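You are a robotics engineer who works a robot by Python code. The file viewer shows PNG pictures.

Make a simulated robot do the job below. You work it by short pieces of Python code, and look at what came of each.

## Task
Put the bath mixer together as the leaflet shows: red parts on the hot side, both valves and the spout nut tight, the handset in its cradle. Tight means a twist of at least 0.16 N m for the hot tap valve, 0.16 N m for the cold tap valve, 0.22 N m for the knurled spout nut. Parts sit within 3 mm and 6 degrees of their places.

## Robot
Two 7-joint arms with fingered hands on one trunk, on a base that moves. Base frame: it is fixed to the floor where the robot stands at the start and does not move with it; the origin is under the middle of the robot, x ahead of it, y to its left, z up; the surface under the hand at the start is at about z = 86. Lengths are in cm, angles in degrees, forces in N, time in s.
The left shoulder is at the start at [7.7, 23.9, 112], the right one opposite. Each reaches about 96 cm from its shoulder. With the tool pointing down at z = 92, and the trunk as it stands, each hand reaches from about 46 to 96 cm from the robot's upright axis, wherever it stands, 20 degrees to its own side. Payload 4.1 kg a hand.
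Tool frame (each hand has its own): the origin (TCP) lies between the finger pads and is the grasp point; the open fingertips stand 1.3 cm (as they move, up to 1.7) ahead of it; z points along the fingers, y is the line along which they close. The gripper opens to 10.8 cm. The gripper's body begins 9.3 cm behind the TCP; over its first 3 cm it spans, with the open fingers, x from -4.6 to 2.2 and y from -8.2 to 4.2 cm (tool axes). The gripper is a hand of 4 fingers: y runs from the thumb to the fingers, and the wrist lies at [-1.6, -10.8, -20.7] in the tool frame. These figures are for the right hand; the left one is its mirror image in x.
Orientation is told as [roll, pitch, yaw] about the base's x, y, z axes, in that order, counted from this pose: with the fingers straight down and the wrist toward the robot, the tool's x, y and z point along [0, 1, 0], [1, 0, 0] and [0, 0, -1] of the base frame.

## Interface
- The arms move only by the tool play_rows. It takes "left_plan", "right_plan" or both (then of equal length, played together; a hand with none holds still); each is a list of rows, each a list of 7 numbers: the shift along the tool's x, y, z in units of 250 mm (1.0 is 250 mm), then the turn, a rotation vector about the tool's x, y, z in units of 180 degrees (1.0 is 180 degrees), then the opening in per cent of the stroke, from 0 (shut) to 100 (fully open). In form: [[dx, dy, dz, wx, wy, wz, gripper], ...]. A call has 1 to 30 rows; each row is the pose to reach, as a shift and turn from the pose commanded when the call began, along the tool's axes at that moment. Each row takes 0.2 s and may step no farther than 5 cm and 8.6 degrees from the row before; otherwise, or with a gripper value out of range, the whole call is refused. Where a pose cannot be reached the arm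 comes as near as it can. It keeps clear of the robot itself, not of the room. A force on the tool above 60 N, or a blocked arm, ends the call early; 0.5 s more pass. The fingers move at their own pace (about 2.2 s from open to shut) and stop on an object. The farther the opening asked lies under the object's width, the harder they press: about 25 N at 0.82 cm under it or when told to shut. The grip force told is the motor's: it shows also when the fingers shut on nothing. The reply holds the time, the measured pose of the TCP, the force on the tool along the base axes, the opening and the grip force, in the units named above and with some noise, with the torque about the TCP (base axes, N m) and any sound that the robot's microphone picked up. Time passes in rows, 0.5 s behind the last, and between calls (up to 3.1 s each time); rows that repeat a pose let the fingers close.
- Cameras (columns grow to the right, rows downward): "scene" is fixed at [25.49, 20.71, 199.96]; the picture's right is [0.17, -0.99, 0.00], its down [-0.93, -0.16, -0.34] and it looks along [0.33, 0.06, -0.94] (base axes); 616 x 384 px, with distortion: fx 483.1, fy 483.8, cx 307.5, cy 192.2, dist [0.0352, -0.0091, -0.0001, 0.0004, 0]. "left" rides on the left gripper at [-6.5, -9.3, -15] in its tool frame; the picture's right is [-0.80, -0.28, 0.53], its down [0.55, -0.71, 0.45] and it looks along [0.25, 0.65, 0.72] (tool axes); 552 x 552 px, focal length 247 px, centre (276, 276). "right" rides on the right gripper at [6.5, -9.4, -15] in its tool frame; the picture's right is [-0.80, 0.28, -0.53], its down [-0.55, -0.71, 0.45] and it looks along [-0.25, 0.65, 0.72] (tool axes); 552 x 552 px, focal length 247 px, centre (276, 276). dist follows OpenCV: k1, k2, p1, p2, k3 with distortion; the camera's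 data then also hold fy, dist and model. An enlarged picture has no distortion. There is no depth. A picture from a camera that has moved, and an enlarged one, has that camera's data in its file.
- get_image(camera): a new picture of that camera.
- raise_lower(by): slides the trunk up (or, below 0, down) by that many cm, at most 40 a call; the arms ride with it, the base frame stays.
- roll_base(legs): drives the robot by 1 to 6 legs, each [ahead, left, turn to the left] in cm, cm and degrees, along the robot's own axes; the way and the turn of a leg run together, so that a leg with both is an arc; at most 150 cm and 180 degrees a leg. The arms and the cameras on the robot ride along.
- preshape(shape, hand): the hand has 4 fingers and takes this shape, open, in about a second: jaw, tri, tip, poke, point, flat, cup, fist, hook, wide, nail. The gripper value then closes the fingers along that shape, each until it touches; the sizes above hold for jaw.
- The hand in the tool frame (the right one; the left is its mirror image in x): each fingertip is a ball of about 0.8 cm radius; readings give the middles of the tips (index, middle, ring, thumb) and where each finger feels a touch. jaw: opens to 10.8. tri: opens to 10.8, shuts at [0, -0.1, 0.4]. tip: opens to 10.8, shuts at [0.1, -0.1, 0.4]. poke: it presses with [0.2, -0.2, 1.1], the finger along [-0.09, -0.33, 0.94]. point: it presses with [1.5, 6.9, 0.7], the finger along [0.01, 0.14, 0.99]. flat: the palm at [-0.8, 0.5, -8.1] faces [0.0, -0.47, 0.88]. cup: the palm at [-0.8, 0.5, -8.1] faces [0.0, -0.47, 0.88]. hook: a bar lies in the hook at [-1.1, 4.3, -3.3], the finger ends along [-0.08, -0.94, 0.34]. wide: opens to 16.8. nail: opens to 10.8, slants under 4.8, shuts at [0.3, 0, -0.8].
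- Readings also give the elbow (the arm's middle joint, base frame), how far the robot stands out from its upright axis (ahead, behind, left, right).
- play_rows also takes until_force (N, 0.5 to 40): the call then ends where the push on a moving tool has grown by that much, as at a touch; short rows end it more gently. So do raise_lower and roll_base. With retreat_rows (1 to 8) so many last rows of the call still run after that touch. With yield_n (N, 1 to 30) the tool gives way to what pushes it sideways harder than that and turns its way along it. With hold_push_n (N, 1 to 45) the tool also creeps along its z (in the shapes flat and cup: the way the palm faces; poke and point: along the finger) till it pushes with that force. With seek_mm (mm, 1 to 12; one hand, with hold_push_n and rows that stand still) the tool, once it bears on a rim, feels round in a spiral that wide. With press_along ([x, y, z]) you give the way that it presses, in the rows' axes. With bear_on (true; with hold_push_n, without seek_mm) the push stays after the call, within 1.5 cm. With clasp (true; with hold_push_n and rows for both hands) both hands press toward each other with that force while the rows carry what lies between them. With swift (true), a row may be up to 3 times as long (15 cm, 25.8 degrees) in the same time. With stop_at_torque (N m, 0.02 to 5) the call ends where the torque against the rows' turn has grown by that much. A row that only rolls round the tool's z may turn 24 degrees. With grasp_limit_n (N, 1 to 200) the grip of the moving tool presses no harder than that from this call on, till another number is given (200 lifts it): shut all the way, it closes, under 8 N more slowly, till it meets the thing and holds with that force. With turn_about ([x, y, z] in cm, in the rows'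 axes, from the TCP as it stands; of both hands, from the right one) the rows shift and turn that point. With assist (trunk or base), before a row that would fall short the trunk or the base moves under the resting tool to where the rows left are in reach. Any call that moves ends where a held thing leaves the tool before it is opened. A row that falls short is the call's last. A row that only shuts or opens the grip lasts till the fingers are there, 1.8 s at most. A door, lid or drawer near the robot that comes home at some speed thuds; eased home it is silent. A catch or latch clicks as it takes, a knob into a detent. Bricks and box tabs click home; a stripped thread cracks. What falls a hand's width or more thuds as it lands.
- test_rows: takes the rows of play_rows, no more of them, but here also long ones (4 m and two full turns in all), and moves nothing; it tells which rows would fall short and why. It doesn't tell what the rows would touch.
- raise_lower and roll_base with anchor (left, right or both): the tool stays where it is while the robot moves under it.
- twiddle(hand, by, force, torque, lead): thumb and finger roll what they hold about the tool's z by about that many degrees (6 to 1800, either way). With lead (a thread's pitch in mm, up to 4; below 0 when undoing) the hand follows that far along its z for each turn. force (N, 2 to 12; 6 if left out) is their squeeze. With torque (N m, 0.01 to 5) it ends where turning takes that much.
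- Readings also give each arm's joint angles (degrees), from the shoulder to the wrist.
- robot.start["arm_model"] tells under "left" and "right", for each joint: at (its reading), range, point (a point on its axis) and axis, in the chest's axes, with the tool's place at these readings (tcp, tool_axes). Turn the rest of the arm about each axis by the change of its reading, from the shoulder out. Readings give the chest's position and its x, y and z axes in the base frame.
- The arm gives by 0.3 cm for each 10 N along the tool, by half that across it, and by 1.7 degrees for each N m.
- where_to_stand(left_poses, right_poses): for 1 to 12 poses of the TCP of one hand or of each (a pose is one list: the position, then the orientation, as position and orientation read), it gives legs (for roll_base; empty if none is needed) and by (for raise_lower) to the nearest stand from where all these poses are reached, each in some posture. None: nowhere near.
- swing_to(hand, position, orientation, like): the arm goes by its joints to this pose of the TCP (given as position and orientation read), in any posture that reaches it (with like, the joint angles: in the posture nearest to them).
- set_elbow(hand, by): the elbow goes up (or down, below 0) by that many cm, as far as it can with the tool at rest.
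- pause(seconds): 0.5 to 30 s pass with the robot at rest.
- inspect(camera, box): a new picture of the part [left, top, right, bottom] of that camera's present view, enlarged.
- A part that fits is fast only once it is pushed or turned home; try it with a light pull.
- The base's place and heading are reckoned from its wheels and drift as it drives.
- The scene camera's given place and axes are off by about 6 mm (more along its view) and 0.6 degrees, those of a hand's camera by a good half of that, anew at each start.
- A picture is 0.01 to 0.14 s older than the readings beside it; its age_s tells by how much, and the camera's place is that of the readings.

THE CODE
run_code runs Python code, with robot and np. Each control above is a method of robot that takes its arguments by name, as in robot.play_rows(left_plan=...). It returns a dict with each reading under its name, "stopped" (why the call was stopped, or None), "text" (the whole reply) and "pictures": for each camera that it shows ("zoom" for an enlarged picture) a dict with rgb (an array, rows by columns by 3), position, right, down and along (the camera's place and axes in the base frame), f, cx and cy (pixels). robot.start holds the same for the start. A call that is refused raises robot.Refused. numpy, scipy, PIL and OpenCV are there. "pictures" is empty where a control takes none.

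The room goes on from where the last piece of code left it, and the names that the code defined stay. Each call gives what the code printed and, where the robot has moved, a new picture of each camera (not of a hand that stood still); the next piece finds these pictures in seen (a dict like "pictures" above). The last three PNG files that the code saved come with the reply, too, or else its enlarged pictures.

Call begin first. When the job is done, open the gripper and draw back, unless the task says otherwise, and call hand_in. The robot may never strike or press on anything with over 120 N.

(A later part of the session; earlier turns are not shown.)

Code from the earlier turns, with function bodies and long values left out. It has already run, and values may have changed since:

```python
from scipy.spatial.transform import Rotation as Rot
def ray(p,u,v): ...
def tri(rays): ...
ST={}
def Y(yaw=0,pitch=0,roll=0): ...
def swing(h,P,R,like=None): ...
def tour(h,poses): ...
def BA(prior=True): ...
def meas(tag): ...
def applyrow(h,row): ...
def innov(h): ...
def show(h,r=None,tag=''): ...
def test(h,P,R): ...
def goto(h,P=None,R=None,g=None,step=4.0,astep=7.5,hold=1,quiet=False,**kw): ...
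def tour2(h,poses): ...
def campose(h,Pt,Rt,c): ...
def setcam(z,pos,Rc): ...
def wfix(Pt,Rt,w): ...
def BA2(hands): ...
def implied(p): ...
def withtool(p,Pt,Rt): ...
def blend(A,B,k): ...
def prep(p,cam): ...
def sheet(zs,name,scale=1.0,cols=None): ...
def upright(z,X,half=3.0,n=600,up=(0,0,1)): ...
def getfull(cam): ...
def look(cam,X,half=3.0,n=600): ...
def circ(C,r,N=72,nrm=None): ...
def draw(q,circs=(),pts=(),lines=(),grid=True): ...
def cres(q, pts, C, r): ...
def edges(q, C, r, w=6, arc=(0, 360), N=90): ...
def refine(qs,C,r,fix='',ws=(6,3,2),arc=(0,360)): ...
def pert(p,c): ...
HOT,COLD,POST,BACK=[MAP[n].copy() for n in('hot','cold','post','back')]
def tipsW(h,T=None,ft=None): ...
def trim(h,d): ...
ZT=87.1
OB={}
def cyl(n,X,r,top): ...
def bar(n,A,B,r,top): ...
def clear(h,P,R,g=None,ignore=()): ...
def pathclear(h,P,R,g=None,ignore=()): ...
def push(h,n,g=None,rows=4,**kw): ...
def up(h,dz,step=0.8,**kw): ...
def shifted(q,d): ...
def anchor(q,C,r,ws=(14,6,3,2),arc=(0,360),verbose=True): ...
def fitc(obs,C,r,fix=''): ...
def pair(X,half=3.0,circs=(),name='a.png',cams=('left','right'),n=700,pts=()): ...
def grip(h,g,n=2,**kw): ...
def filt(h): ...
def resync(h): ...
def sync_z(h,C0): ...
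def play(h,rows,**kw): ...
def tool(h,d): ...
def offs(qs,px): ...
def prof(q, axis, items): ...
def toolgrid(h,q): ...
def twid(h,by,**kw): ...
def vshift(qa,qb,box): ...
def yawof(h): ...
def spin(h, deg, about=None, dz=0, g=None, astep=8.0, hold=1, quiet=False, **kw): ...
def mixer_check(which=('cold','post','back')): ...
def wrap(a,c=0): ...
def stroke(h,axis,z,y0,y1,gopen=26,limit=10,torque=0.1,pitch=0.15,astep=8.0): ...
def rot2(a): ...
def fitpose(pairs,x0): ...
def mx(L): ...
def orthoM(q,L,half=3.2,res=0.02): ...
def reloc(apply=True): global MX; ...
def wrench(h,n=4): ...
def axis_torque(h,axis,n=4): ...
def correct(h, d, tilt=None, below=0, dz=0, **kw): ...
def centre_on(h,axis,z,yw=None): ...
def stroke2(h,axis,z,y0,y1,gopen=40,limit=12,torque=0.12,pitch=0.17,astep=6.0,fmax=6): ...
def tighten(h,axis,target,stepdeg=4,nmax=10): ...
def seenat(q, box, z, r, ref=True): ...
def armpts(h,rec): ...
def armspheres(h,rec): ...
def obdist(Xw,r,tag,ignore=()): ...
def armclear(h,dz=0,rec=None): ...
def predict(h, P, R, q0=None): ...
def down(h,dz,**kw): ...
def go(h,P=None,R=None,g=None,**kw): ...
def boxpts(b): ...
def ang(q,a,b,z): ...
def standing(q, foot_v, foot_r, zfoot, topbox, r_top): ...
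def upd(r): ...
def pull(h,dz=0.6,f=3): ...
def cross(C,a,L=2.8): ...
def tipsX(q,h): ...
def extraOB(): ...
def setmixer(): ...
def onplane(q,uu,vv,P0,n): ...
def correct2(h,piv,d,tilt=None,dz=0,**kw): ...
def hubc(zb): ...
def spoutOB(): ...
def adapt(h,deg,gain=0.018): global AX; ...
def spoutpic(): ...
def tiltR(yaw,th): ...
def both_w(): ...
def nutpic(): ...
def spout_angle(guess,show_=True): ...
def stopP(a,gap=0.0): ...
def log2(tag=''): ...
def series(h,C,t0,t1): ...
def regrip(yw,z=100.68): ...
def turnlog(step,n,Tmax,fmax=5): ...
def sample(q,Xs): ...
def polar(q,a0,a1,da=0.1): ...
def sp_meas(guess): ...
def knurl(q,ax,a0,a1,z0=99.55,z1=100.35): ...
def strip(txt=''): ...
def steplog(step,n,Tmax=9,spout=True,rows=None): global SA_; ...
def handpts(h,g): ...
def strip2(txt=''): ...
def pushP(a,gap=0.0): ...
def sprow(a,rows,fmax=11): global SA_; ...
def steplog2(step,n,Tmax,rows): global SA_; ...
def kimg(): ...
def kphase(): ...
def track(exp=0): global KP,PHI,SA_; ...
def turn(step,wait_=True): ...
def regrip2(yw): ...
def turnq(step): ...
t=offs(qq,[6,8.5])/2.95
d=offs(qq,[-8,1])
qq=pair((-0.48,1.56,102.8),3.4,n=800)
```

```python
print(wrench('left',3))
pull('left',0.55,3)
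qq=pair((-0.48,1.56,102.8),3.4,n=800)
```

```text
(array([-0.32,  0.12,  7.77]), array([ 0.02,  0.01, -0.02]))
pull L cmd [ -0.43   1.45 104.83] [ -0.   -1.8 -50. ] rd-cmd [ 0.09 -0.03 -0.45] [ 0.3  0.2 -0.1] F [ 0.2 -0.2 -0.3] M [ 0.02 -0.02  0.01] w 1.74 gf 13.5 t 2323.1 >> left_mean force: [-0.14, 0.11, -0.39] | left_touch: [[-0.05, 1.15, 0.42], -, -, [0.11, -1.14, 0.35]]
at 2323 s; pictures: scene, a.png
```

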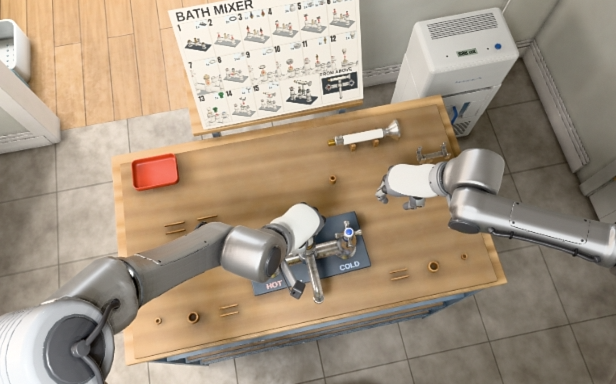

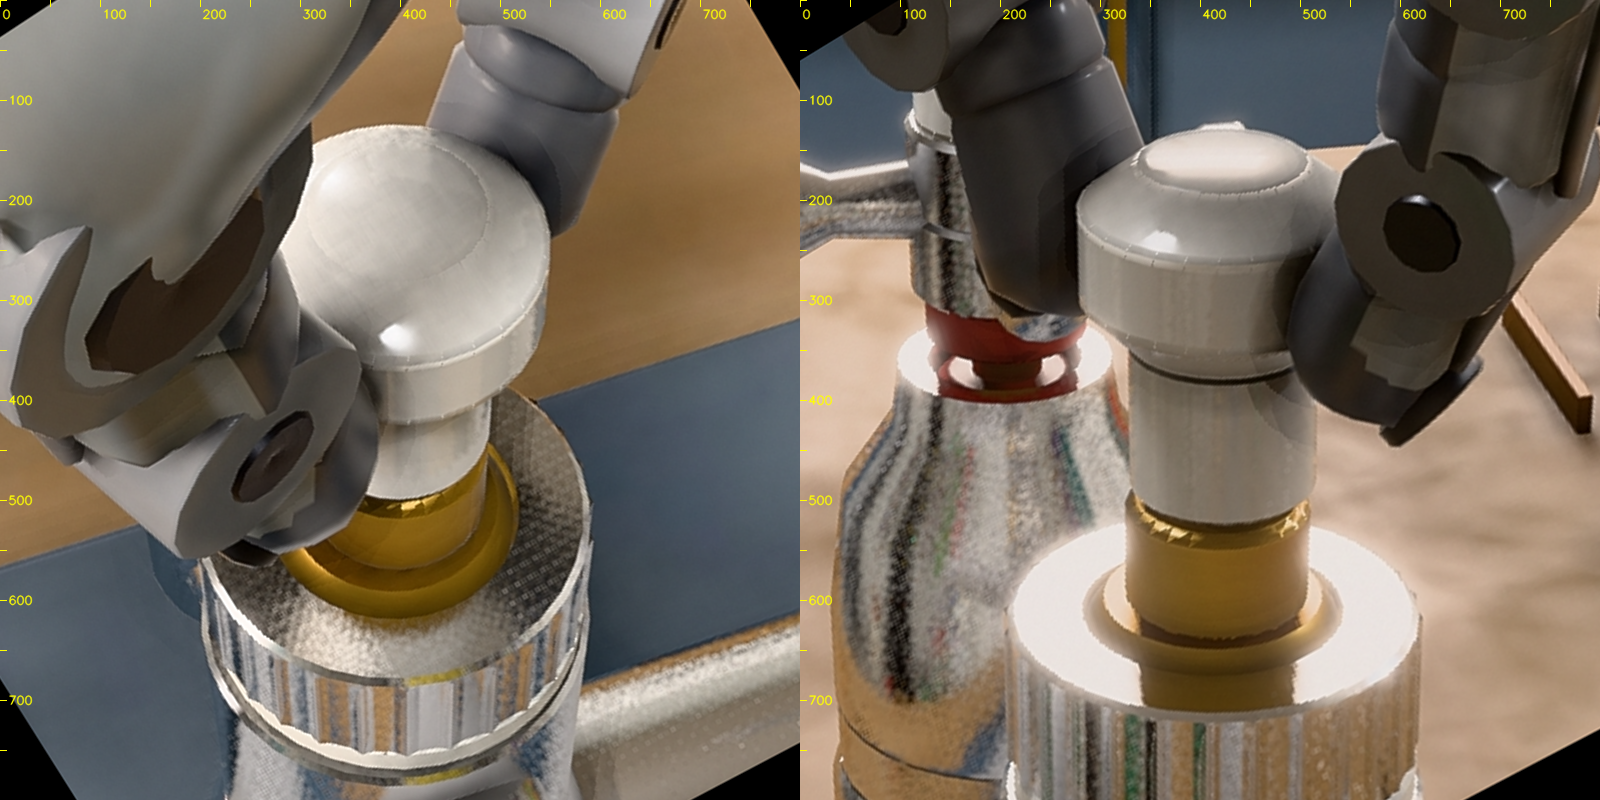

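```python
resync('left')
down('left',0.4,step=0.06,until=1.5)
grip('left',32,2)
up('left',3.2,step=0.5,until_force=3)
grip('left',0,2,grasp_limit_n=12)
print(ST['left_fingertips'])
R=Y(-50); goto('left',np.r_[-0.45,1.54,106.6]-R@np.array([-0.12,-0.05,0]),R,step=0.4)
qq=pair((-0.48,1.56,104.0),3.4,n=800)
```

```text
down L cmd [ -0.34   1.42 104.24] [ -0.   -1.4 -50.1] rd-cmd [-0.08 -0.03  0.  ] [0. 0. 0.] F [-0.1  1.   0.6] M [ 0.03  0.01 -0.01] w 1.75 gf 13.9 t 2324.7 >> left_touch: [[-0.02, 1.14, 0.4], -, -, [0.12, -1.19, 0.26]] | stopped in row 5 (left hand): the force on the tool changed by as much as was asked; the commanded pose now lies on the row's line, as far along as the tool got
   *** 2326.2 ['heard: snap']
grip L cmd [ -0.34   1.42 104.24] [ -0.   -1.4 -50.1] rd-cmd [-0.14  0.01  0.02] [0. 0. 0.] F [ 0.  -0.4  0.3] M [ 0.03 -0.02  0.01] w 3.42 gf 0.0 t 2326.2 >> left_mean force: [0.19, -0.18, 0.39] | heard: snap
 L cmd [ -0.35   1.4  107.43] [  0.   -1.4 -50.1] rd-cmd [-0.08 -0.19 -0.  ] [-0.1 -0.2  0. ] F [-0.  -0.1 -0.7] M [ 0.01  0.02 -0.01] w 3.43 gf 0.0 t 2328.0 
grip L cmd [ -0.35   1.4  107.43] [  0.   -1.4 -50.1] rd-cmd [-0.08 -0.18 -0.04] [-0.  -0.1  0. ] F [ 0.2 -0.2  0.3] M [-0.    0.02 -0.05] w 0.02 gf 12.8 t 2329.9 >> left_mean force: [-0.05, -0.11, -0.03]
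[[-0.29, 0.4, 0.47], [1.02, -0.48, -5.18], [2.81, -0.82, -6.11], [-0.1, -0.84, 0.34]]
 L cmd [ -0.33   1.58 106.6 ] [  0.   0. -50.] rd-cmd [-0.05 -0.06  0.12] [-0.4 -0.5 -0.1] F [ 0.6 -0.3 -0.7] M [-0.02 -0.    0.  ] w 0.02 gf 11.7 t 2331.2
at 2332 s; pictures: scene, left, a.png
```

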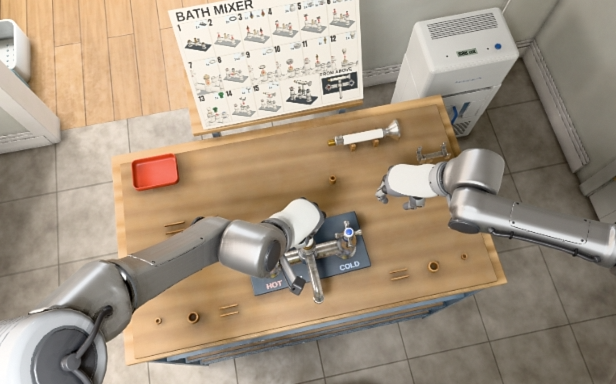

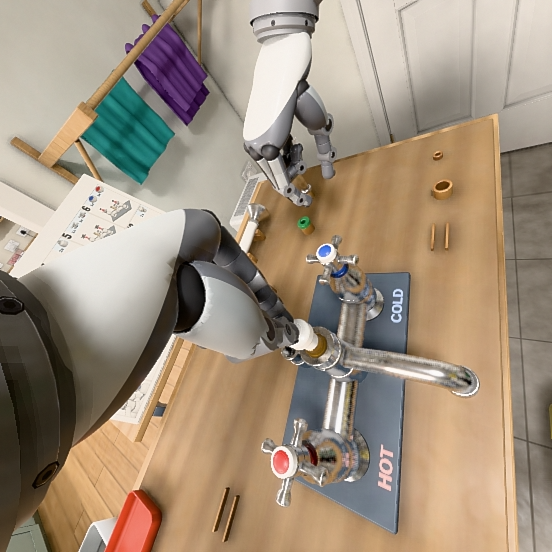

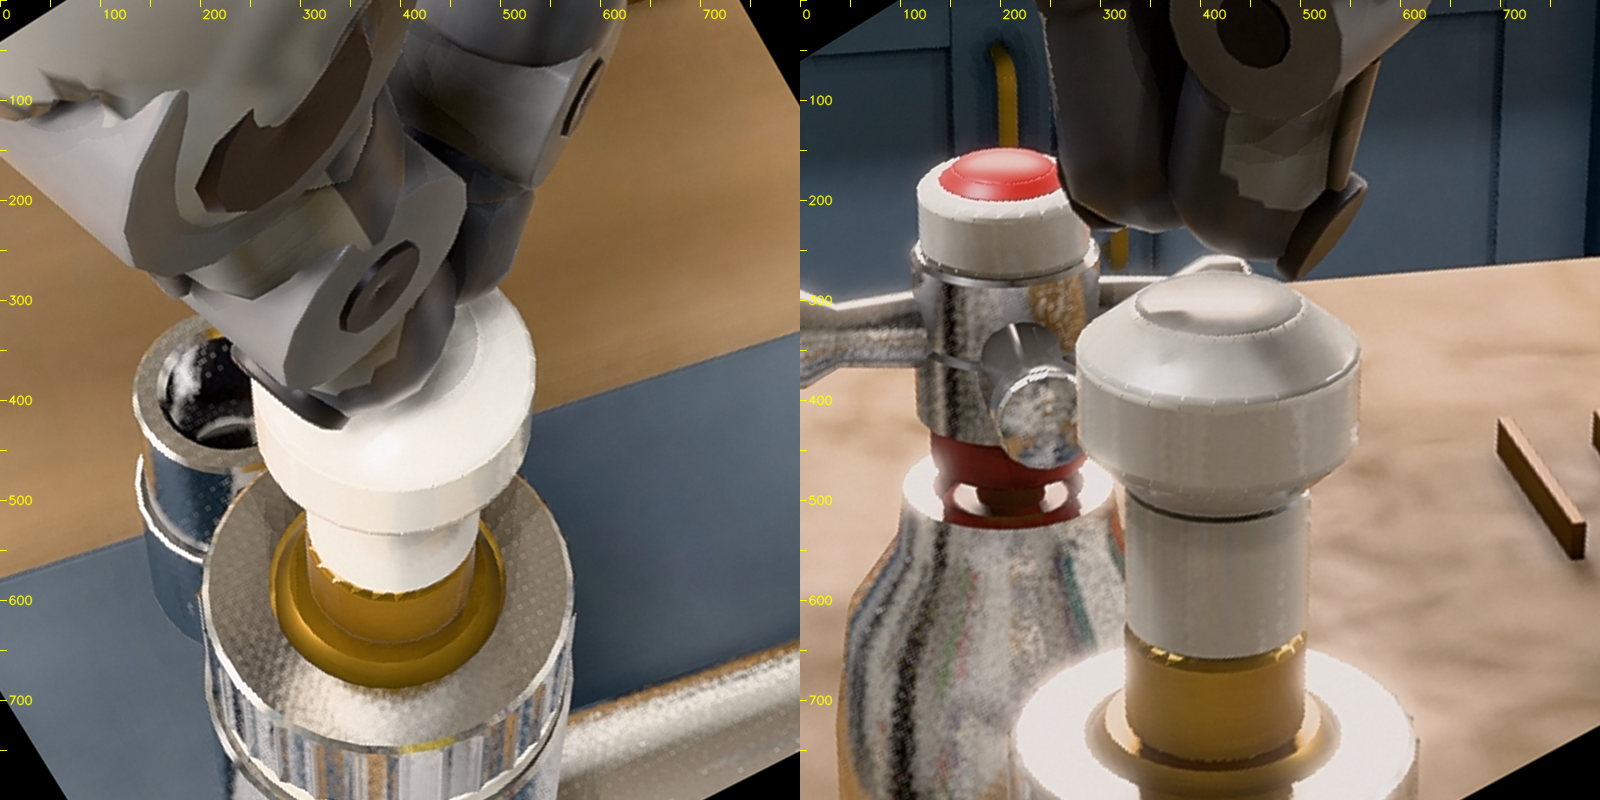

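```python
correct('left',np.array([-0.12,-0.04,0]))
down('left',1.2,step=0.1,until=2.0)
push('left',6,rows=5)
push('left',10,rows=6)
qq=pair((-0.48,1.56,103.0),3.4,n=800)
up('left',3.5,step=0.6)
```

```text
L cmd [ -0.21   1.62 106.6 ] [  0.   0. -50.] rd-cmd [-0.14  0.05 -0.01] [-0.4 -0.5 -0.1] F [ 0.3 -0.  -0.2] M [-0.02  0.01  0.01] w 0.02 gf 11.9 t 2334.8 >> left_mean force: [0.02, -0.28, -0.05]
down L cmd [ -0.21   1.62 106.15] [  0.   0. -50.] rd-cmd [0.09 0.   0.  ] [-0.4 -0.5 -0.1] F [ 0.2 -0.4  0.6] M [-0.02  0.03  0.01] w 0.02 gf 12.6 t 2337.0 >> stopped in row 8 (left hand): the force on the tool changed by as much as was asked; the commanded pose now lies on the row's line, as far along as the tool got
push L cmd [ -0.21   1.62 106.13] [  0.   0. -50.] rd-cmd [ 0.03 -0.18  0.  ] [-0.5 -0.5  0. ] F [-0.2  0.3  6.1] M [0.04 0.04 0.01] w 0.02 gf 4.7 t 2338.6 >> left_mean force: [-0.03, -0.03, 5.06]
push L cmd [ -0.21   1.62 106.11] [  0.   0. -50.] rd-cmd [ 0.01 -0.18  0.  ] [-0.2 -0.1 -0. ] F [-0.4  0.6 10.3] M [0.03 0.04 0.01] w 0.02 gf 4.8 t 2340.2 >> left_mean force: [-0.1, 0.4, 9.59]
 L cmd [ -0.21   1.62 109.36] [ -0.  -0. -50.] rd-cmd [-0.09  0.03 -0.17] [-0.3  0.  -0. ] F [ 0.2 -0.2  0.5] M [-0.01 -0.01  0.03] w 0.02 gf 12.3 t 2342.2
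at 2342 s; pictures: scene, left, a.png
```

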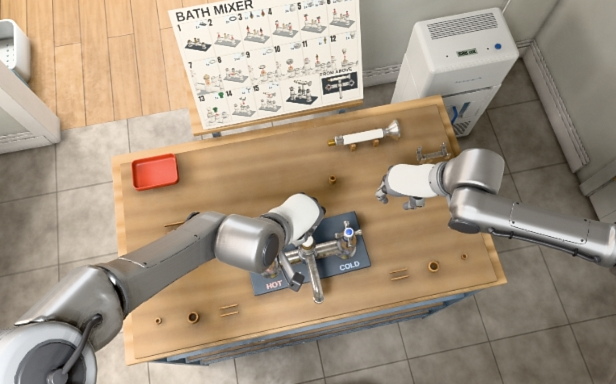

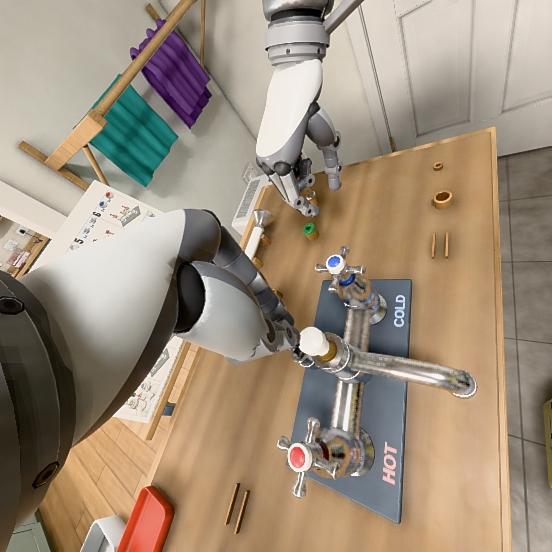

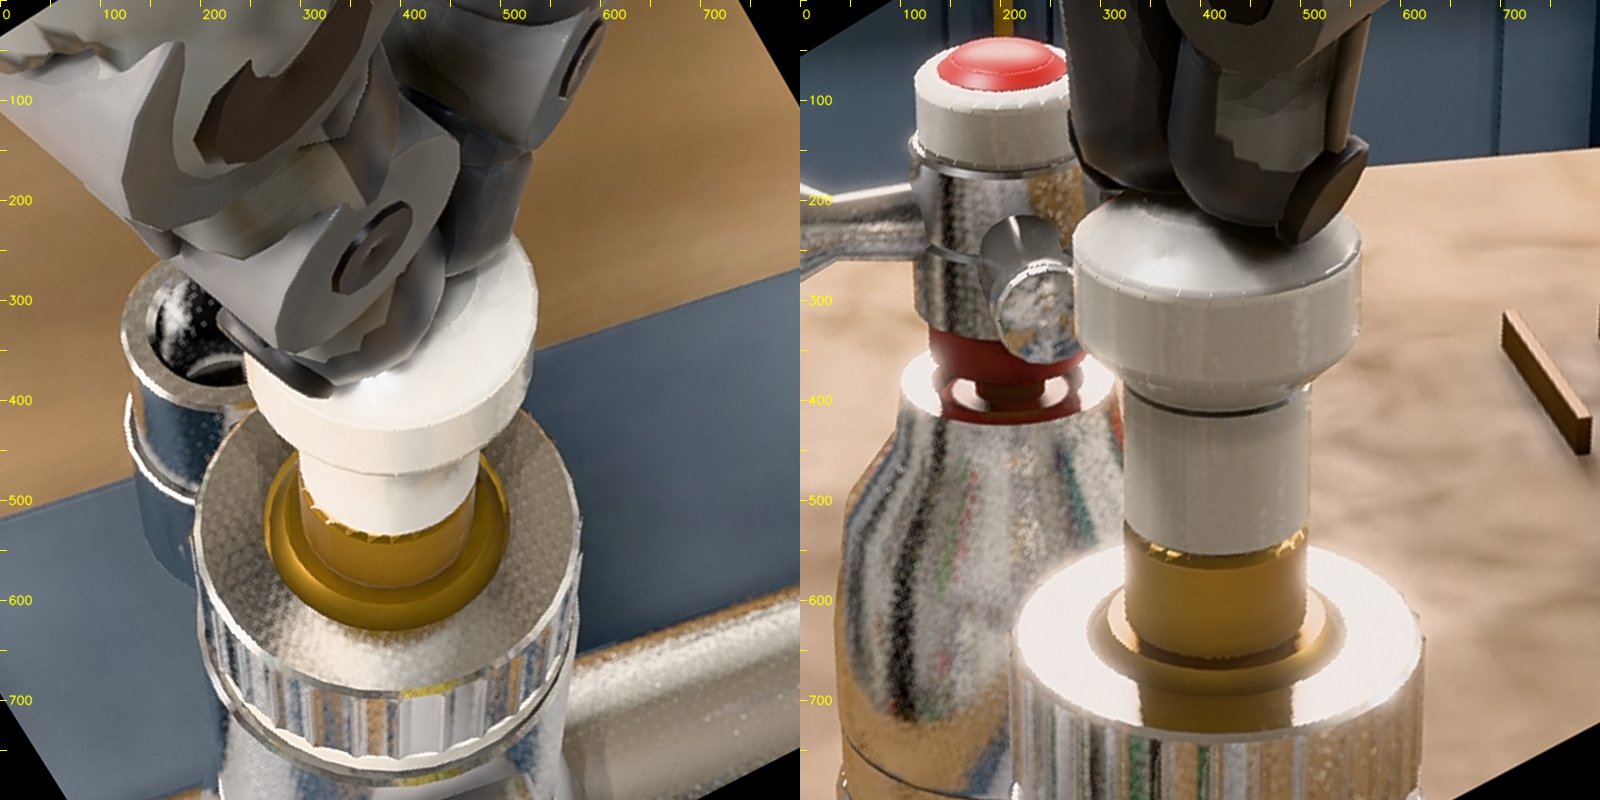

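```python
OB['dpin']=[(POST[:2].copy(),1.25,104.85)]
grip('left',30,1)
go('left',(13,-1,109.5),Y(-70))
go('left',(14,-4,101),Y(-75))
grip('right',38,1)
go('right',(14,-22.4,101),Y(50))
go('right',(14,-22.4,96),Y(50))
print(armclear('right',-6),armclear('left'))
qq=pair((13.97,-22.47,88.8),3.2,n=800)
```

```text
grip L cmd [ -0.21   1.62 109.36] [ -0.  -0. -50.] rd-cmd [-0.1   0.03 -0.18] [-0.3  0.  -0. ] F [ 0.8 -1.1  0.6] M [-0.   -0.01 -0.01] w 3.24 gf 0.2 t 2345.3 >> left_mean force: [0.1, -0.16, -0.03]
 L cmd [ 13.    -0.99 109.45] [  0.  -0. -70.] rd-cmd [ 0.    0.11 -0.09] [-0.1 -0.2  0.3] F [-0.2  0.5 -0.7] M [0.02 0.02 0.  ] w 3.21 gf 0.1 t 2346.9 
 L cmd [ 14.    -4.   100.96] [  0.  -0. -75.] rd-cmd [ 0.05 -0.02 -0.11] [-0.4 -0.2  0.5] F [ 0.4  0.5 -0.5] M [ 0.    0.01 -0.01] w 3.21 gf 0.1 t 2348.2 
grip R cmd [  4.98 -19.01 100.99] [ 0. -0. 60.] rd-cmd [-0.08  0.06  0.07] [ 0.1 -0.  -0.1] F [-0.2 -0.2  0.1] M [0.01 0.03 0.01] w 4.02 gf 0.1 t 2349.5 >> right_mean force: [0.13, -0.02, 0.06]
 R cmd [ 14.   -22.4  101.01] [ 0.  0. 50.] rd-cmd [-0.03  0.04  0.03] [-0.   0.  -0.1] F [ 0.   0.  -0.3] M [-0.   -0.01  0.02] w 4.02 gf 0.0 t 2350.7 
 R cmd [ 14.   -22.39  95.99] [ 0.  0. 50.] rd-cmd [ 0.05  0.14 -0.11] [ 0.  -0.  -0.1] F [-0.6 -0.3  0.7] M [0.02 0.02 0.01] w 4.02 gf 0.0 t 2351.7 
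[(8.3, 'cradle', 'housing'), (14.81, 'cold', 'disc')] [(16.1, 'hot', 'forearm'), (16.97, 'dpin', 'housing')]
at 2352 s; pictures: scene, right, left, a.png
```

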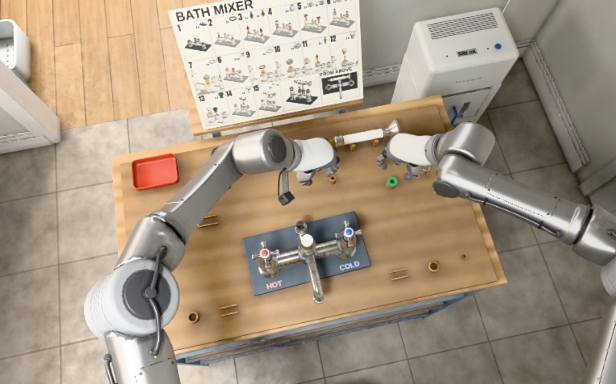

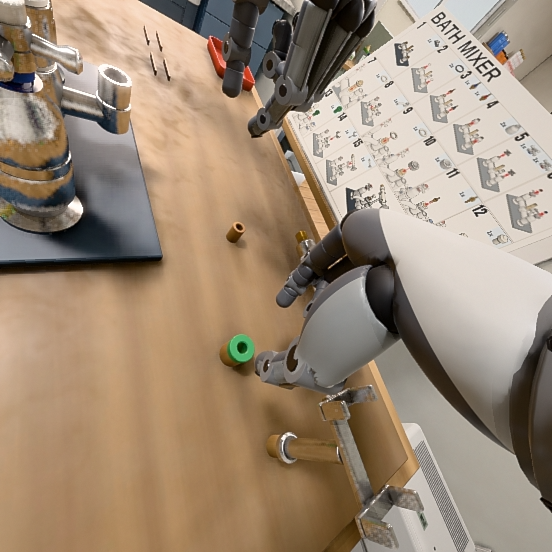

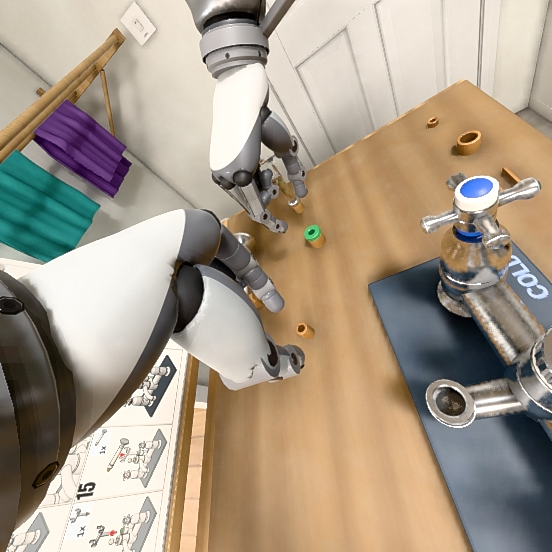

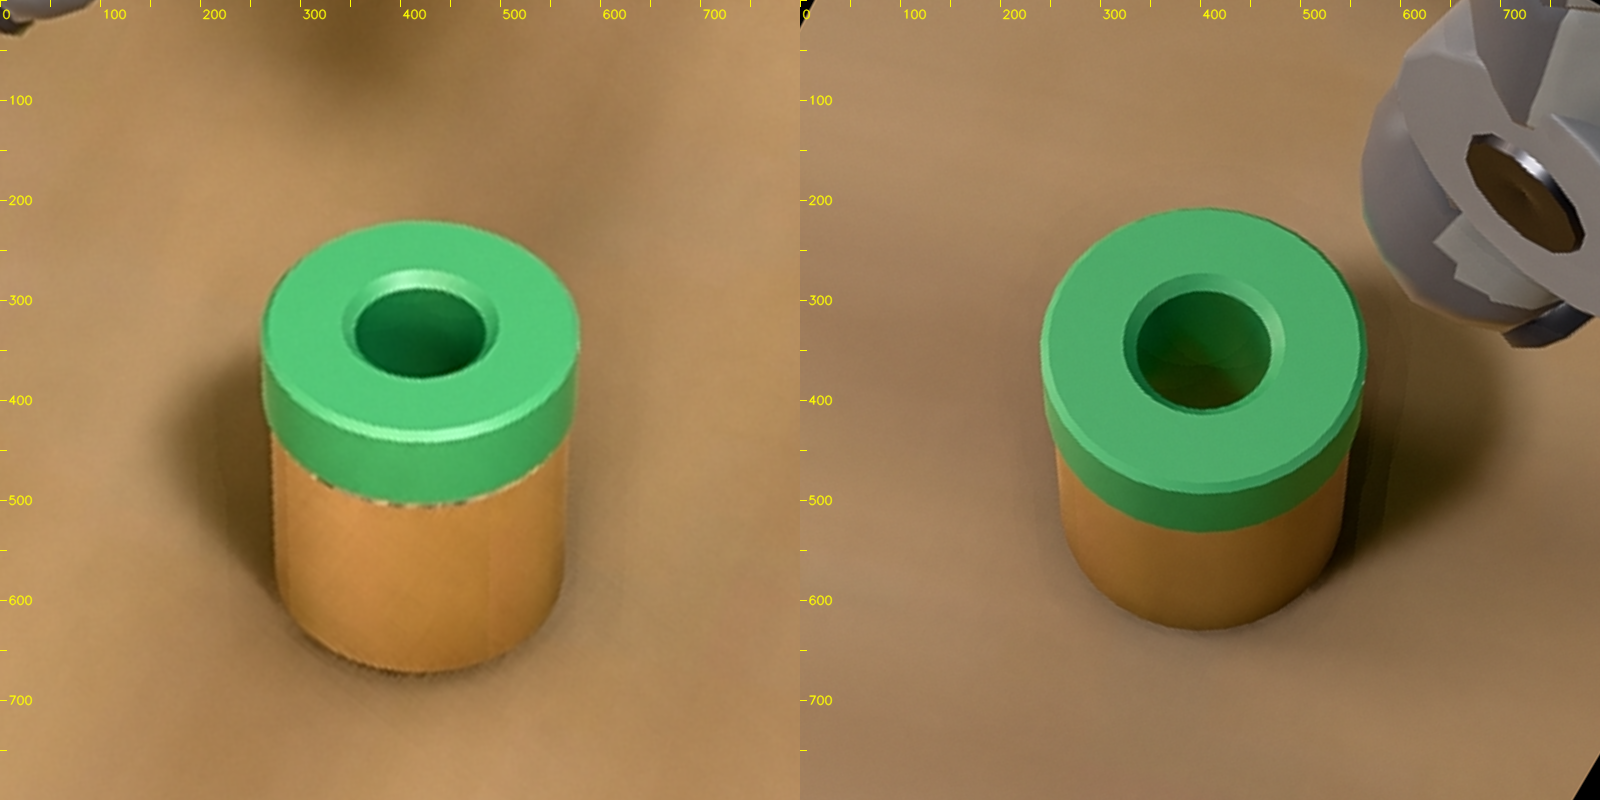

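```python
xl=standing(qq[0],672,1.2,ZT,(262,580,220,443),1.25); xr=standing(qq[1],630,1.2,ZT,(241,567,208,494),1.25); print(xl,xr)
prof(qq[0],xl,{'foot':(275,565,672),'fl bottom':(263,577,504),'fl top':(262,580,443),'chamfer':(342,499,378),'bore':(355,487,385)})
prof(qq[1],xr,{'foot':(260,546,630),'fl bottom':(245,562,532),'fl top':(241,567,494),'chamfer':(323,486,415),'bore':(336,472,409)})
print(tri([ray(qq[0],420.5,324),ray(qq[1],404.5,344)]))
for yw in (30,40,50,60): print(yw,clear('right',(14,-22.45,89.9),Y(yw),g=34,ignore=('green',)), clear('right',(BACK[0],BACK[1],96.6),Y(yw),g=25,ignore=('back',)))
for yw in (70,80,90,100): print(yw,clear('right',(14,-22.45,89.9),Y(yw),g=34,ignore=('green',)), clear('right',(BACK[0],BACK[1],96.6),Y(yw),g=25,ignore=('back',)))
print(OB['cradle'])
```

```text
[ 13.75 -22.33  89.78] [ 13.92 -22.52  89.78]
   foot z 87.09 r 1.192
   fl bottom z 89.10 r 1.244
   fl top z 89.77 r 1.245
   chamfer z 89.84 r 0.614
   bore z 89.67 r 0.518
   foot z 87.12 r 1.210
   fl bottom z 89.11 r 1.252
   fl top z 89.78 r 1.257
   chamfer z 89.86 r 0.627
   bore z 89.76 r 0.525
(array([ 13.88, -22.5 ,  89.72]), [0.09007185208922132, 0.09007185208922422])
30 [(-0.83, 'cradle', 'palm'), (6.27, 'handset', 'ring'), (6.85, 'rest2', 'index1')] [(-0.4, 'post', 'thumb2'), (0.08, 'spout', 'thumb1'), (0.2, 'dpin', 'thumb2')]
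40 [(-0.77, 'cradle', 'palm'), (6.45, 'handset', 'ring'), (6.89, 'rest2', 'ring')] [(0.35, 'post', 'thumb2'), (0.73, 'spout', 'thumb1'), (0.95, 'dpin', 'thumb2')]
50 [(-0.9, 'cradle', 'palm'), (6.8, 'handset', 'ring'), (6.84, 'rest2', 'ring')] [(1.11, 'post', 'thumb2'), (1.32, 'spout', 'thumb1'), (1.64, 'dpin', 'palm')]
60 [(-0.93, 'cradle', 'palm'), (6.97, 'rest2', 'ring'), (7.29, 'handset', 'ring')] [(1.85, 'post', 'thumb2'), (1.87, 'cold', 'thumb2'), (1.93, 'spout', 'thumb1')]
70 [(-0.93, 'cradle', 'palm'), (7.25, 'rest2', 'ring'), (7.7, 'handset', 'ring')] [(2.06, 'cold', 'thumb2'), (2.39, 'dpin', 'palm'), (2.41, 'body', 'thumb')]
80 [(-1.17, 'cradle', 'thumb2'), (7.68, 'rest2', 'ring'), (7.79, 'handset', 'ring')] [(2.44, 'cold', 'thumb2'), (2.48, 'dpin', 'palm'), (2.73, 'body', 'thumb')]
90 [(-1.6, 'cradle', 'thumb2'), (7.93, 'handset', 'ring'), (8.07, 'rest2', 'ring')] [(2.57, 'dpin', 'palm'), (2.98, 'cold', 'thumb2'), (3.07, 'body', 'thumb')]
100 [(-1.6, 'cradle', 'thumb2'), (8.01, 'handset', 'ring'), (8.18, 'rest2', 'ring')] [(2.44, 'dpin', 'palm'), (2.9, 'body', 'index'), (3.08, 'hot', 'index2')]
[(array([ 15.85, -28.22]), 2.0, 99.5), (array([ 15.85, -29.09]), 2.0, 99.5), (array([ 15.85, -29.97]), 2.0, 99.5), (array([ 15.85, -30.84]), 2.0, 99.5), (array([ 15.85, -31.72]), 2.0, 99.5), (array([ 15.85, -32.59]), 2.0, 99.5), (array([ 15.85, -33.47]), 2.0, 99.5), (array([ 15.85, -34.34]), 2.0, 99.5), (array([ 15.85, -35.22]), 2.0, 99.5)]
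at 2352 s; pictures: none, as the robot has not moved
```

```python
GN=np.array([13.91,-22.51,89.45])
go('right',(10,-24,106),Y(30))
go('right',(14,-33,107),Y(10))
q1=look('right',(15.85,-31.7,94),7.5,900); q2=look('scene',(15.85,-31.7,94),7.5,900); q3=look('left',(15.85,-31.7,94),7.5,900)
sheet([draw(q1),draw(q3)],'a.png'); sheet([draw(q2)],'b.png')
```

```text
R cmd [ 10.01 -24.   105.98] [ 0.  0. 30.] rd-cmd [ 0.13 -0.   -0.16] [0.1 0.  0.1] F [-0.3  0.4 -0.9] M [-0.01  0.03 -0.03] w 4.02 gf 0.0 t 2352.9 
 R cmd [ 13.99 -33.   107.  ] [ 0. -0. 10.] rd-cmd [-0.15  0.05 -0.02] [ 0.6  0.  -0.1] F [ 0.4 -0.1  0. ] M [-0.    0.02 -0.04] w 4.02 gf 0.0 t 2353.8
at 2354 s; pictures: scene, right, a.png, b.png
```

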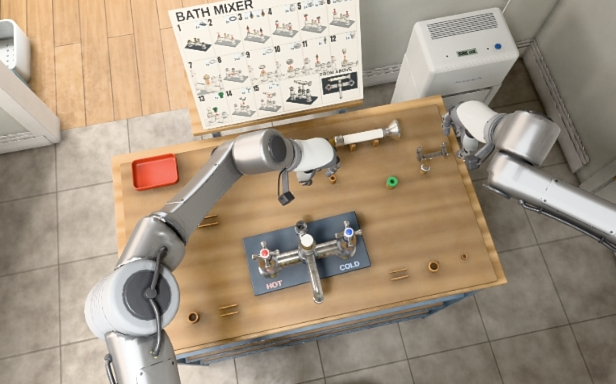

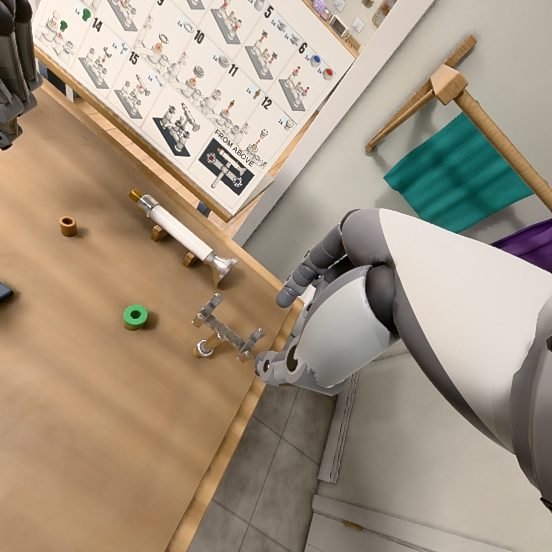

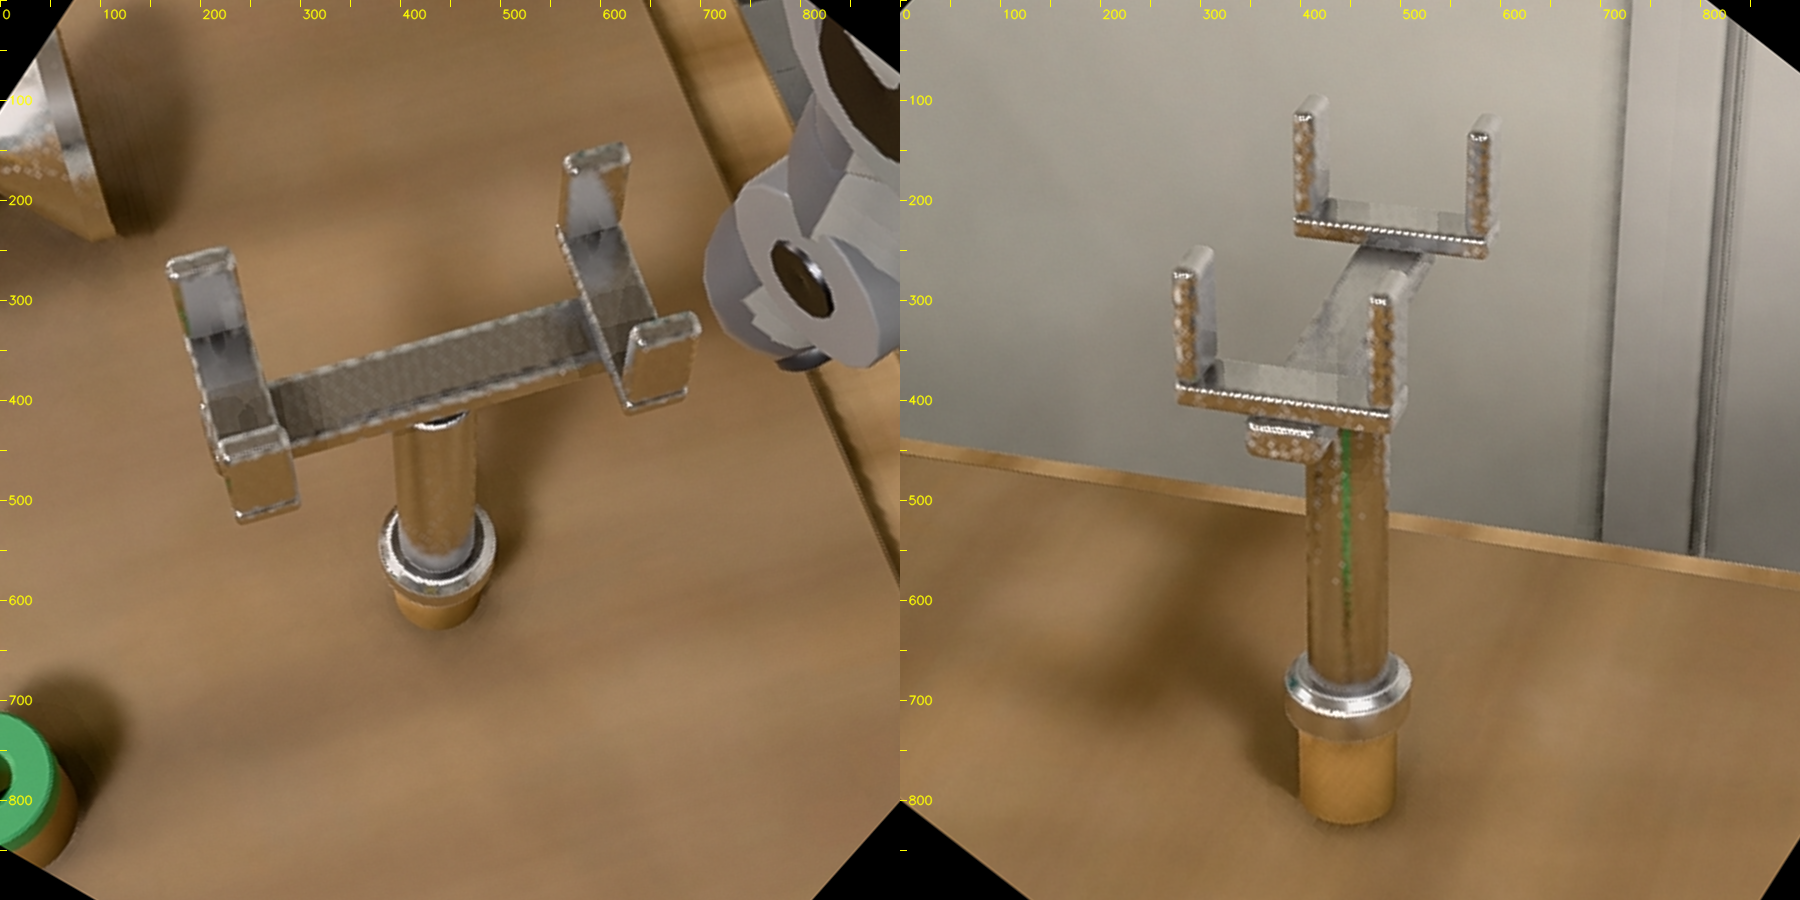

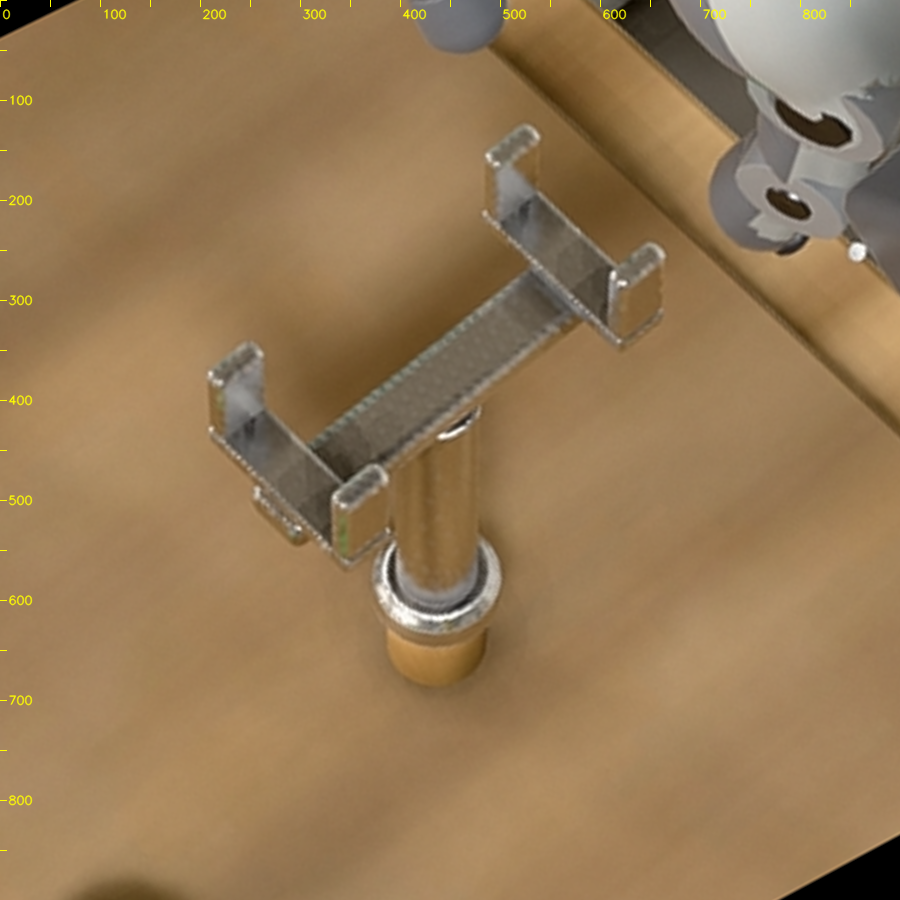

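```python
pts={'A(left,far)':((200,262),(293,261),(235,361)),'B(left,near)':((253,440),(488,287),(360,483)),'C(right,far)':((597,156),(411,107),(513,144)),'D(right,near)':((665,327),(585,126),(637,264))}
PR={}
for k,(a_,b_,c_) in pts.items():
    X,e=tri([ray(q1,*a_),ray(q3,*b_),ray(q2,*c_)]); PR[k]=X; print(k,X,np.round(e,2))
c=np.mean(list(PR.values()),0); print(c)
v=(PR['A(left,far)']+PR['B(left,near)']-PR['C(right,far)']-PR['D(right,near)'])/2; print(v,np.degrees(np.arctan2(-v[0],v[1])))
for q,fv,tb in((q1,630,(378,496,497,595)),(q3,824,(385,512,648,716)),(q2,686,(372,502,522,633))):
    x=standing(q,fv,0.92,ZT,tb,1.13); print(x)
prof(q3,x,{'foot':(399,495,824),'collar bottom':(386,510,742),'collar top':(385,512,718),'stem foot':(408,487,693)})
```

```text
A(left,far) [ 17.4  -28.46  98.93] [0.1  0.1  0.02]
B(left,near) [ 14.43 -28.52  98.9 ] [0.12 0.11 0.02]
C(right,far) [ 17.46 -34.49  98.9 ] [0.16 0.14 0.02]
D(right,near) [ 14.46 -34.5   98.91] [0.15 0.13 0.02]
[ 15.94 -31.49  98.91]
[-0.05  6.01  0.01] 0.44103256845082534
[ 16.08 -31.52  89.32]
[ 15.76 -31.31  89.53]
[ 15.9  -31.46  89.5 ]
   foot z 86.91 r 0.865
   collar bottom z 88.90 r 1.092
   collar top z 89.43 r 1.112
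   stem foot z 89.65 r 0.690
at 2354 s; pictures: none, as the robot has not moved
```

```python
CR=np.array([15.94,-31.49,98.95])
def cradleOB(c,yaw=0,name='cradle'):
    Rz=rot2(yaw); L=[]
    for sa in(-1,1):
        for sl in(-1,1):
            for e in(-0.3,0,0.3): L.append(((c+Rz@np.array([sa*1.5,sl*3+e,0]))[:2],0.3,c[2]))
    for sl in(-1,1):
        for a_ in np.arange(-1.2,1.3,0.4): L.append(((c+Rz@np.array([a_,sl*3,0]))[:2],0.55,c[2]-1.8))
    for l_ in np.arange(-3,3.1,0.5): L.append(((c+Rz@np.array([0,l_,0]))[:2],0.65,c[2]-2.2))
    OB[name]=L
cradleOB(CR)
for yw in (-40,-30,-20,-10,0,10,20,30,50): print('R',yw,clear('right',(13.9,-22.5,89.85),Y(yw),g=34,ignore=('green',))[:2])
for yw in (-30,-45,-60,-75,-90):
    print('L',yw,clear('left',(13.9,-22.5,89.85),Y(yw),g=34,ignore=('green',))[:2], clear('left',(BACK[0],BACK[1],96.6),Y(yw),g=30,ignore=('back',))[:2], test('left',np.array([13.9,-22.5,89.85]),Y(yw)).split('\n')[0][:100])
```

```text
R -40 [(0.11, 'cradle', 'ring'), (5.34, 'cold', 'wrist')]
R -30 [(-0.03, 'cradle', 'palm'), (4.76, 'cold', 'cam')]
R -20 [(0.02, 'cradle', 'palm'), (4.03, 'cold', 'cam')]
R -10 [(0.26, 'cradle', 'palm'), (3.98, 'cold', 'cam')]
R 0 [(0.66, 'cradle', 'palm'), (4.61, 'cold', 'cam')]
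R 10 [(0.62, 'cradle', 'palm'), (5.82, 'cold', 'cam')]
R 20 [(0.57, 'cradle', 'palm'), (6.34, 'handset', 'ring')]
R 30 [(0.55, 'cradle', 'palm'), (6.33, 'handset', 'ring')]
R 50 [(-0.05, 'cradle', 'palm'), (6.85, 'handset', 'ring')]
L -30 [(1.64, 'cradle', 'index2'), (4.98, 'cold', 'wrist')] [(0.03, 'post', 'thumb2'), (0.41, 'spout', 'thumb1')] left hand would fall short: row 3 (row 3: joint 3, 7 at its end (1 is at the shoulder); short by 2.5
L -45 [(0.85, 'cradle', 'index2'), (4.89, 'cold', 'wrist')] [(1.23, 'post', 'thumb2'), (1.38, 'spout', 'thumb1')] every row is in reach
L -60 [(0.17, 'cradle', 'index2'), (5.28, 'cold', 'cam')] [(1.72, 'hot', 'thumb2'), (2.18, 'body', 'thumb')] every row is in reach
L -75 [(-0.12, 'cradle', 'index2'), (4.01, 'cold', 'cam')] [(2.3, 'hot', 'thumb2'), (2.49, 'dpin', 'palm')] left hand would fall short: row 3 (row 3: joint 3 at its end (1 is at the shoulder); short by 2.0 cm
L -90 [(0.23, 'cradle', 'index2'), (4.24, 'cold', 'cam')] [(2.55, 'dpin', 'palm'), (3.0, 'cold', 'index2')] left hand would fall short: row 3 (row 3: joint 3 at its end (1 is at the shoulder); short by 5.7 cm
at 2354 s; pictures: scene
```

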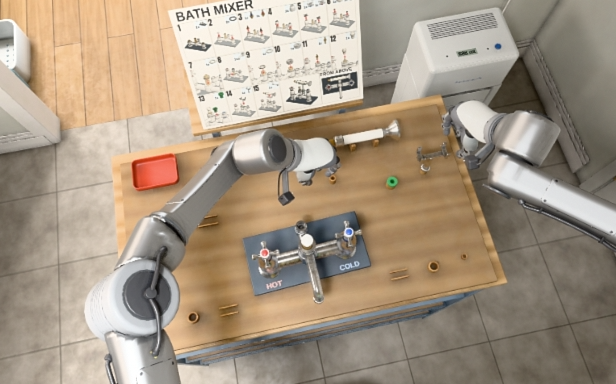

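```python
def leanR(yw,deg):
    R=Y(yw); ax=np.cross([0,0,1.],R[:,0]); return Rot.from_rotvec(ax*np.radians(deg)).as_matrix()@R
for yw in (-35,-40,-45,-50):
  for ln in (8,14):
    R=leanR(yw,ln); P=np.array([13.9,-22.5,89.85]); rec,e=predict('left',P,R)
    print('L',yw,ln,clear('left',P,R,g=34,ignore=('green',))[:2], armclear('left',rec=rec)[0], test('left',P,R).split('\n')[0][:80])
for yw in (-55,-65,-75):
    R=leanR(yw,12); P=np.array([BACK[0],BACK[1],96.6]); rec,e=predict('left',P,R)
    print(yw,clear('left',P,R,g=34,ignore=('back',))[:3],armclear('left',rec=rec)[0])
print(ST['left_joint angles'],ST['left_elbow'])
```

```text
L -35 8 [(1.78, 'cradle', 'index2'), (4.26, 'cold', 'wrist')] (5.39, 'dpin', 'forearm') every row is in reach
L -35 14 [(2.12, 'cradle', 'index2'), (3.98, 'cold', 'wrist')] (3.9, 'dpin', 'forearm') every row is in reach
L -40 8 [(1.47, 'cradle', 'index2'), (4.57, 'cold', 'wrist')] (4.9, 'dpin', 'forearm') every row is in reach
L -40 14 [(1.77, 'cradle', 'index2'), (4.55, 'cold', 'wrist')] (3.34, 'dpin', 'forearm') every row is in reach
L -45 8 [(1.2, 'cradle', 'index2'), (4.98, 'cold', 'wrist')] (4.17, 'dpin', 'forearm') every row is in reach
L -45 14 [(1.46, 'cradle', 'index2'), (5.22, 'cold', 'wrist')] (2.71, 'dpin', 'forearm') every row is in reach
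L -50 8 [(0.96, 'cradle', 'index2'), (5.5, 'cold', 'wrist')] (3.47, 'dpin', 'forearm') every row is in reach
L -50 14 [(1.2, 'cradle', 'index2'), (5.88, 'handset', 'ring')] (1.86, 'dpin', 'forearm') every row is in reach
-55 [(1.54, 'hot', 'thumb2'), (1.87, 'body', 'thumb'), (2.08, 'spout', 'thumb')] (9.35, 'hot', 'forearm')
-65 [(2.02, 'hot', 'thumb2'), (2.22, 'body', 'thumb'), (2.54, 'spout', 'thumb')] (9.88, 'hot', 'forearm')
-75 [(2.62, 'body', 'thumb'), (2.67, 'hot', 'thumb2'), (2.99, 'spout', 'thumb')] (10.57, 'hot', 'forearm')
[98.2, 31.0, -115.4, 60.2, -19.2, 37.8, 116.9] [29.79, 47.21, 131.7]
at 2354 s; pictures: scene
```

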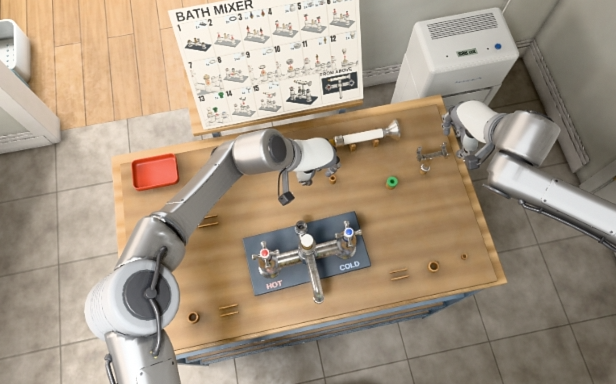

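```python
for yw in (0,10,20,30):
  for ln in (6,9):
    R=leanR(yw,ln); P=np.array([13.9,-22.5,89.85]); rec,e=predict('right',P,R)
    print('R',yw,ln,clear('right',P,R,g=34,ignore=('green',))[:2], armclear('right',rec=rec)[0], test('right',P,R).split('\n')[0][:80])
for yw in (60,70,80,90,100):
  for ln in (6,9):
    R=leanR(yw,ln); P=np.array([BACK[0],BACK[1],96.6]); rec,e=predict('right',P,R)
    print(yw,ln,clear('right',P,R,g=34,ignore=('back',))[:3],armclear('right',rec=rec)[0],round(e,2))
print(ST['right_joint angles'],ST['right_elbow'])
```

```text
R 0 6 [(1.69, 'cradle', 'palm'), (2.95, 'cold', 'cam')] (7.29, 'cold', 'forearm') every row is in reach
R 0 9 [(2.13, 'cold', 'cam'), (2.21, 'cradle', 'palm')] (6.43, 'cold', 'forearm') every row is in reach
R 10 6 [(1.73, 'cradle', 'palm'), (4.0, 'cold', 'cam')] (8.84, 'cold', 'forearm') every row is in reach
R 10 9 [(2.28, 'cradle', 'palm'), (3.1, 'cold', 'cam')] (8.04, 'cold', 'forearm') every row is in reach
R 20 6 [(1.65, 'cradle', 'palm'), (5.64, 'cold', 'cam')] (10.26, 'cold', 'forearm') every row is in reach
R 20 9 [(2.19, 'cradle', 'palm'), (4.75, 'cold', 'cam')] (9.55, 'cold', 'forearm') every row is in reach
R 30 6 [(1.6, 'cradle', 'palm'), (6.71, 'handset', 'ring')] (11.11, 'cradle', 'housing') every row is in reach
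R 30 9 [(2.13, 'cradle', 'palm'), (6.79, 'cold', 'cam')] (10.91, 'cold', 'forearm') every row is in reach
60 6 [(1.15, 'dpin', 'palm'), (1.38, 'cold', 'thumb2'), (1.58, 'post', 'thumb2')] (9.05, 'cold', 'forearm') 0.0
60 9 [(0.74, 'dpin', 'palm'), (1.38, 'post', 'thumb2'), (1.39, 'cold', 'thumb2')] (9.04, 'cold', 'forearm') 0.0
70 6 [(1.47, 'cold', 'thumb2'), (1.47, 'dpin', 'palm'), (2.26, 'body', 'thumb')] (9.4, 'cold', 'forearm') 0.0
70 9 [(1.02, 'dpin', 'palm'), (1.41, 'cold', 'thumb2'), (2.18, 'post', 'thumb2')] (9.19, 'cold', 'forearm') 0.0
80 6 [(1.51, 'dpin', 'palm'), (1.81, 'cold', 'thumb2'), (2.67, 'body', 'thumb')] (10.18, 'cold', 'forearm') 0.0
80 9 [(1.03, 'dpin', 'palm'), (1.69, 'cold', 'thumb2'), (2.68, 'body', 'thumb')] (9.78, 'cold', 'forearm') 0.0
90 6 [(1.59, 'dpin', 'palm'), (2.35, 'cold', 'thumb2'), (2.88, 'hot', 'index2')] (10.79, 'cold', 'housing') 0.0
90 9 [(1.1, 'dpin', 'palm'), (2.19, 'cold', 'thumb2'), (2.7, 'hot', 'index2')] (10.48, 'cold', 'housing') 0.0
100 6 [(1.47, 'dpin', 'palm'), (2.45, 'hot', 'index2'), (2.88, 'body', 'index')] (11.43, 'cold', 'housing') 0.0
100 9 [(0.99, 'dpin', 'palm'), (2.34, 'hot', 'index2'), (2.64, 'post', 'index2')] (11.03, 'cold', 'housing') 0.0
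[74.8, 73.8, -73.7, 103.7, 69.3, -53.9, 45.5] [45.91, -34.47, 129.15]
at 2354 s; pictures: scene
```

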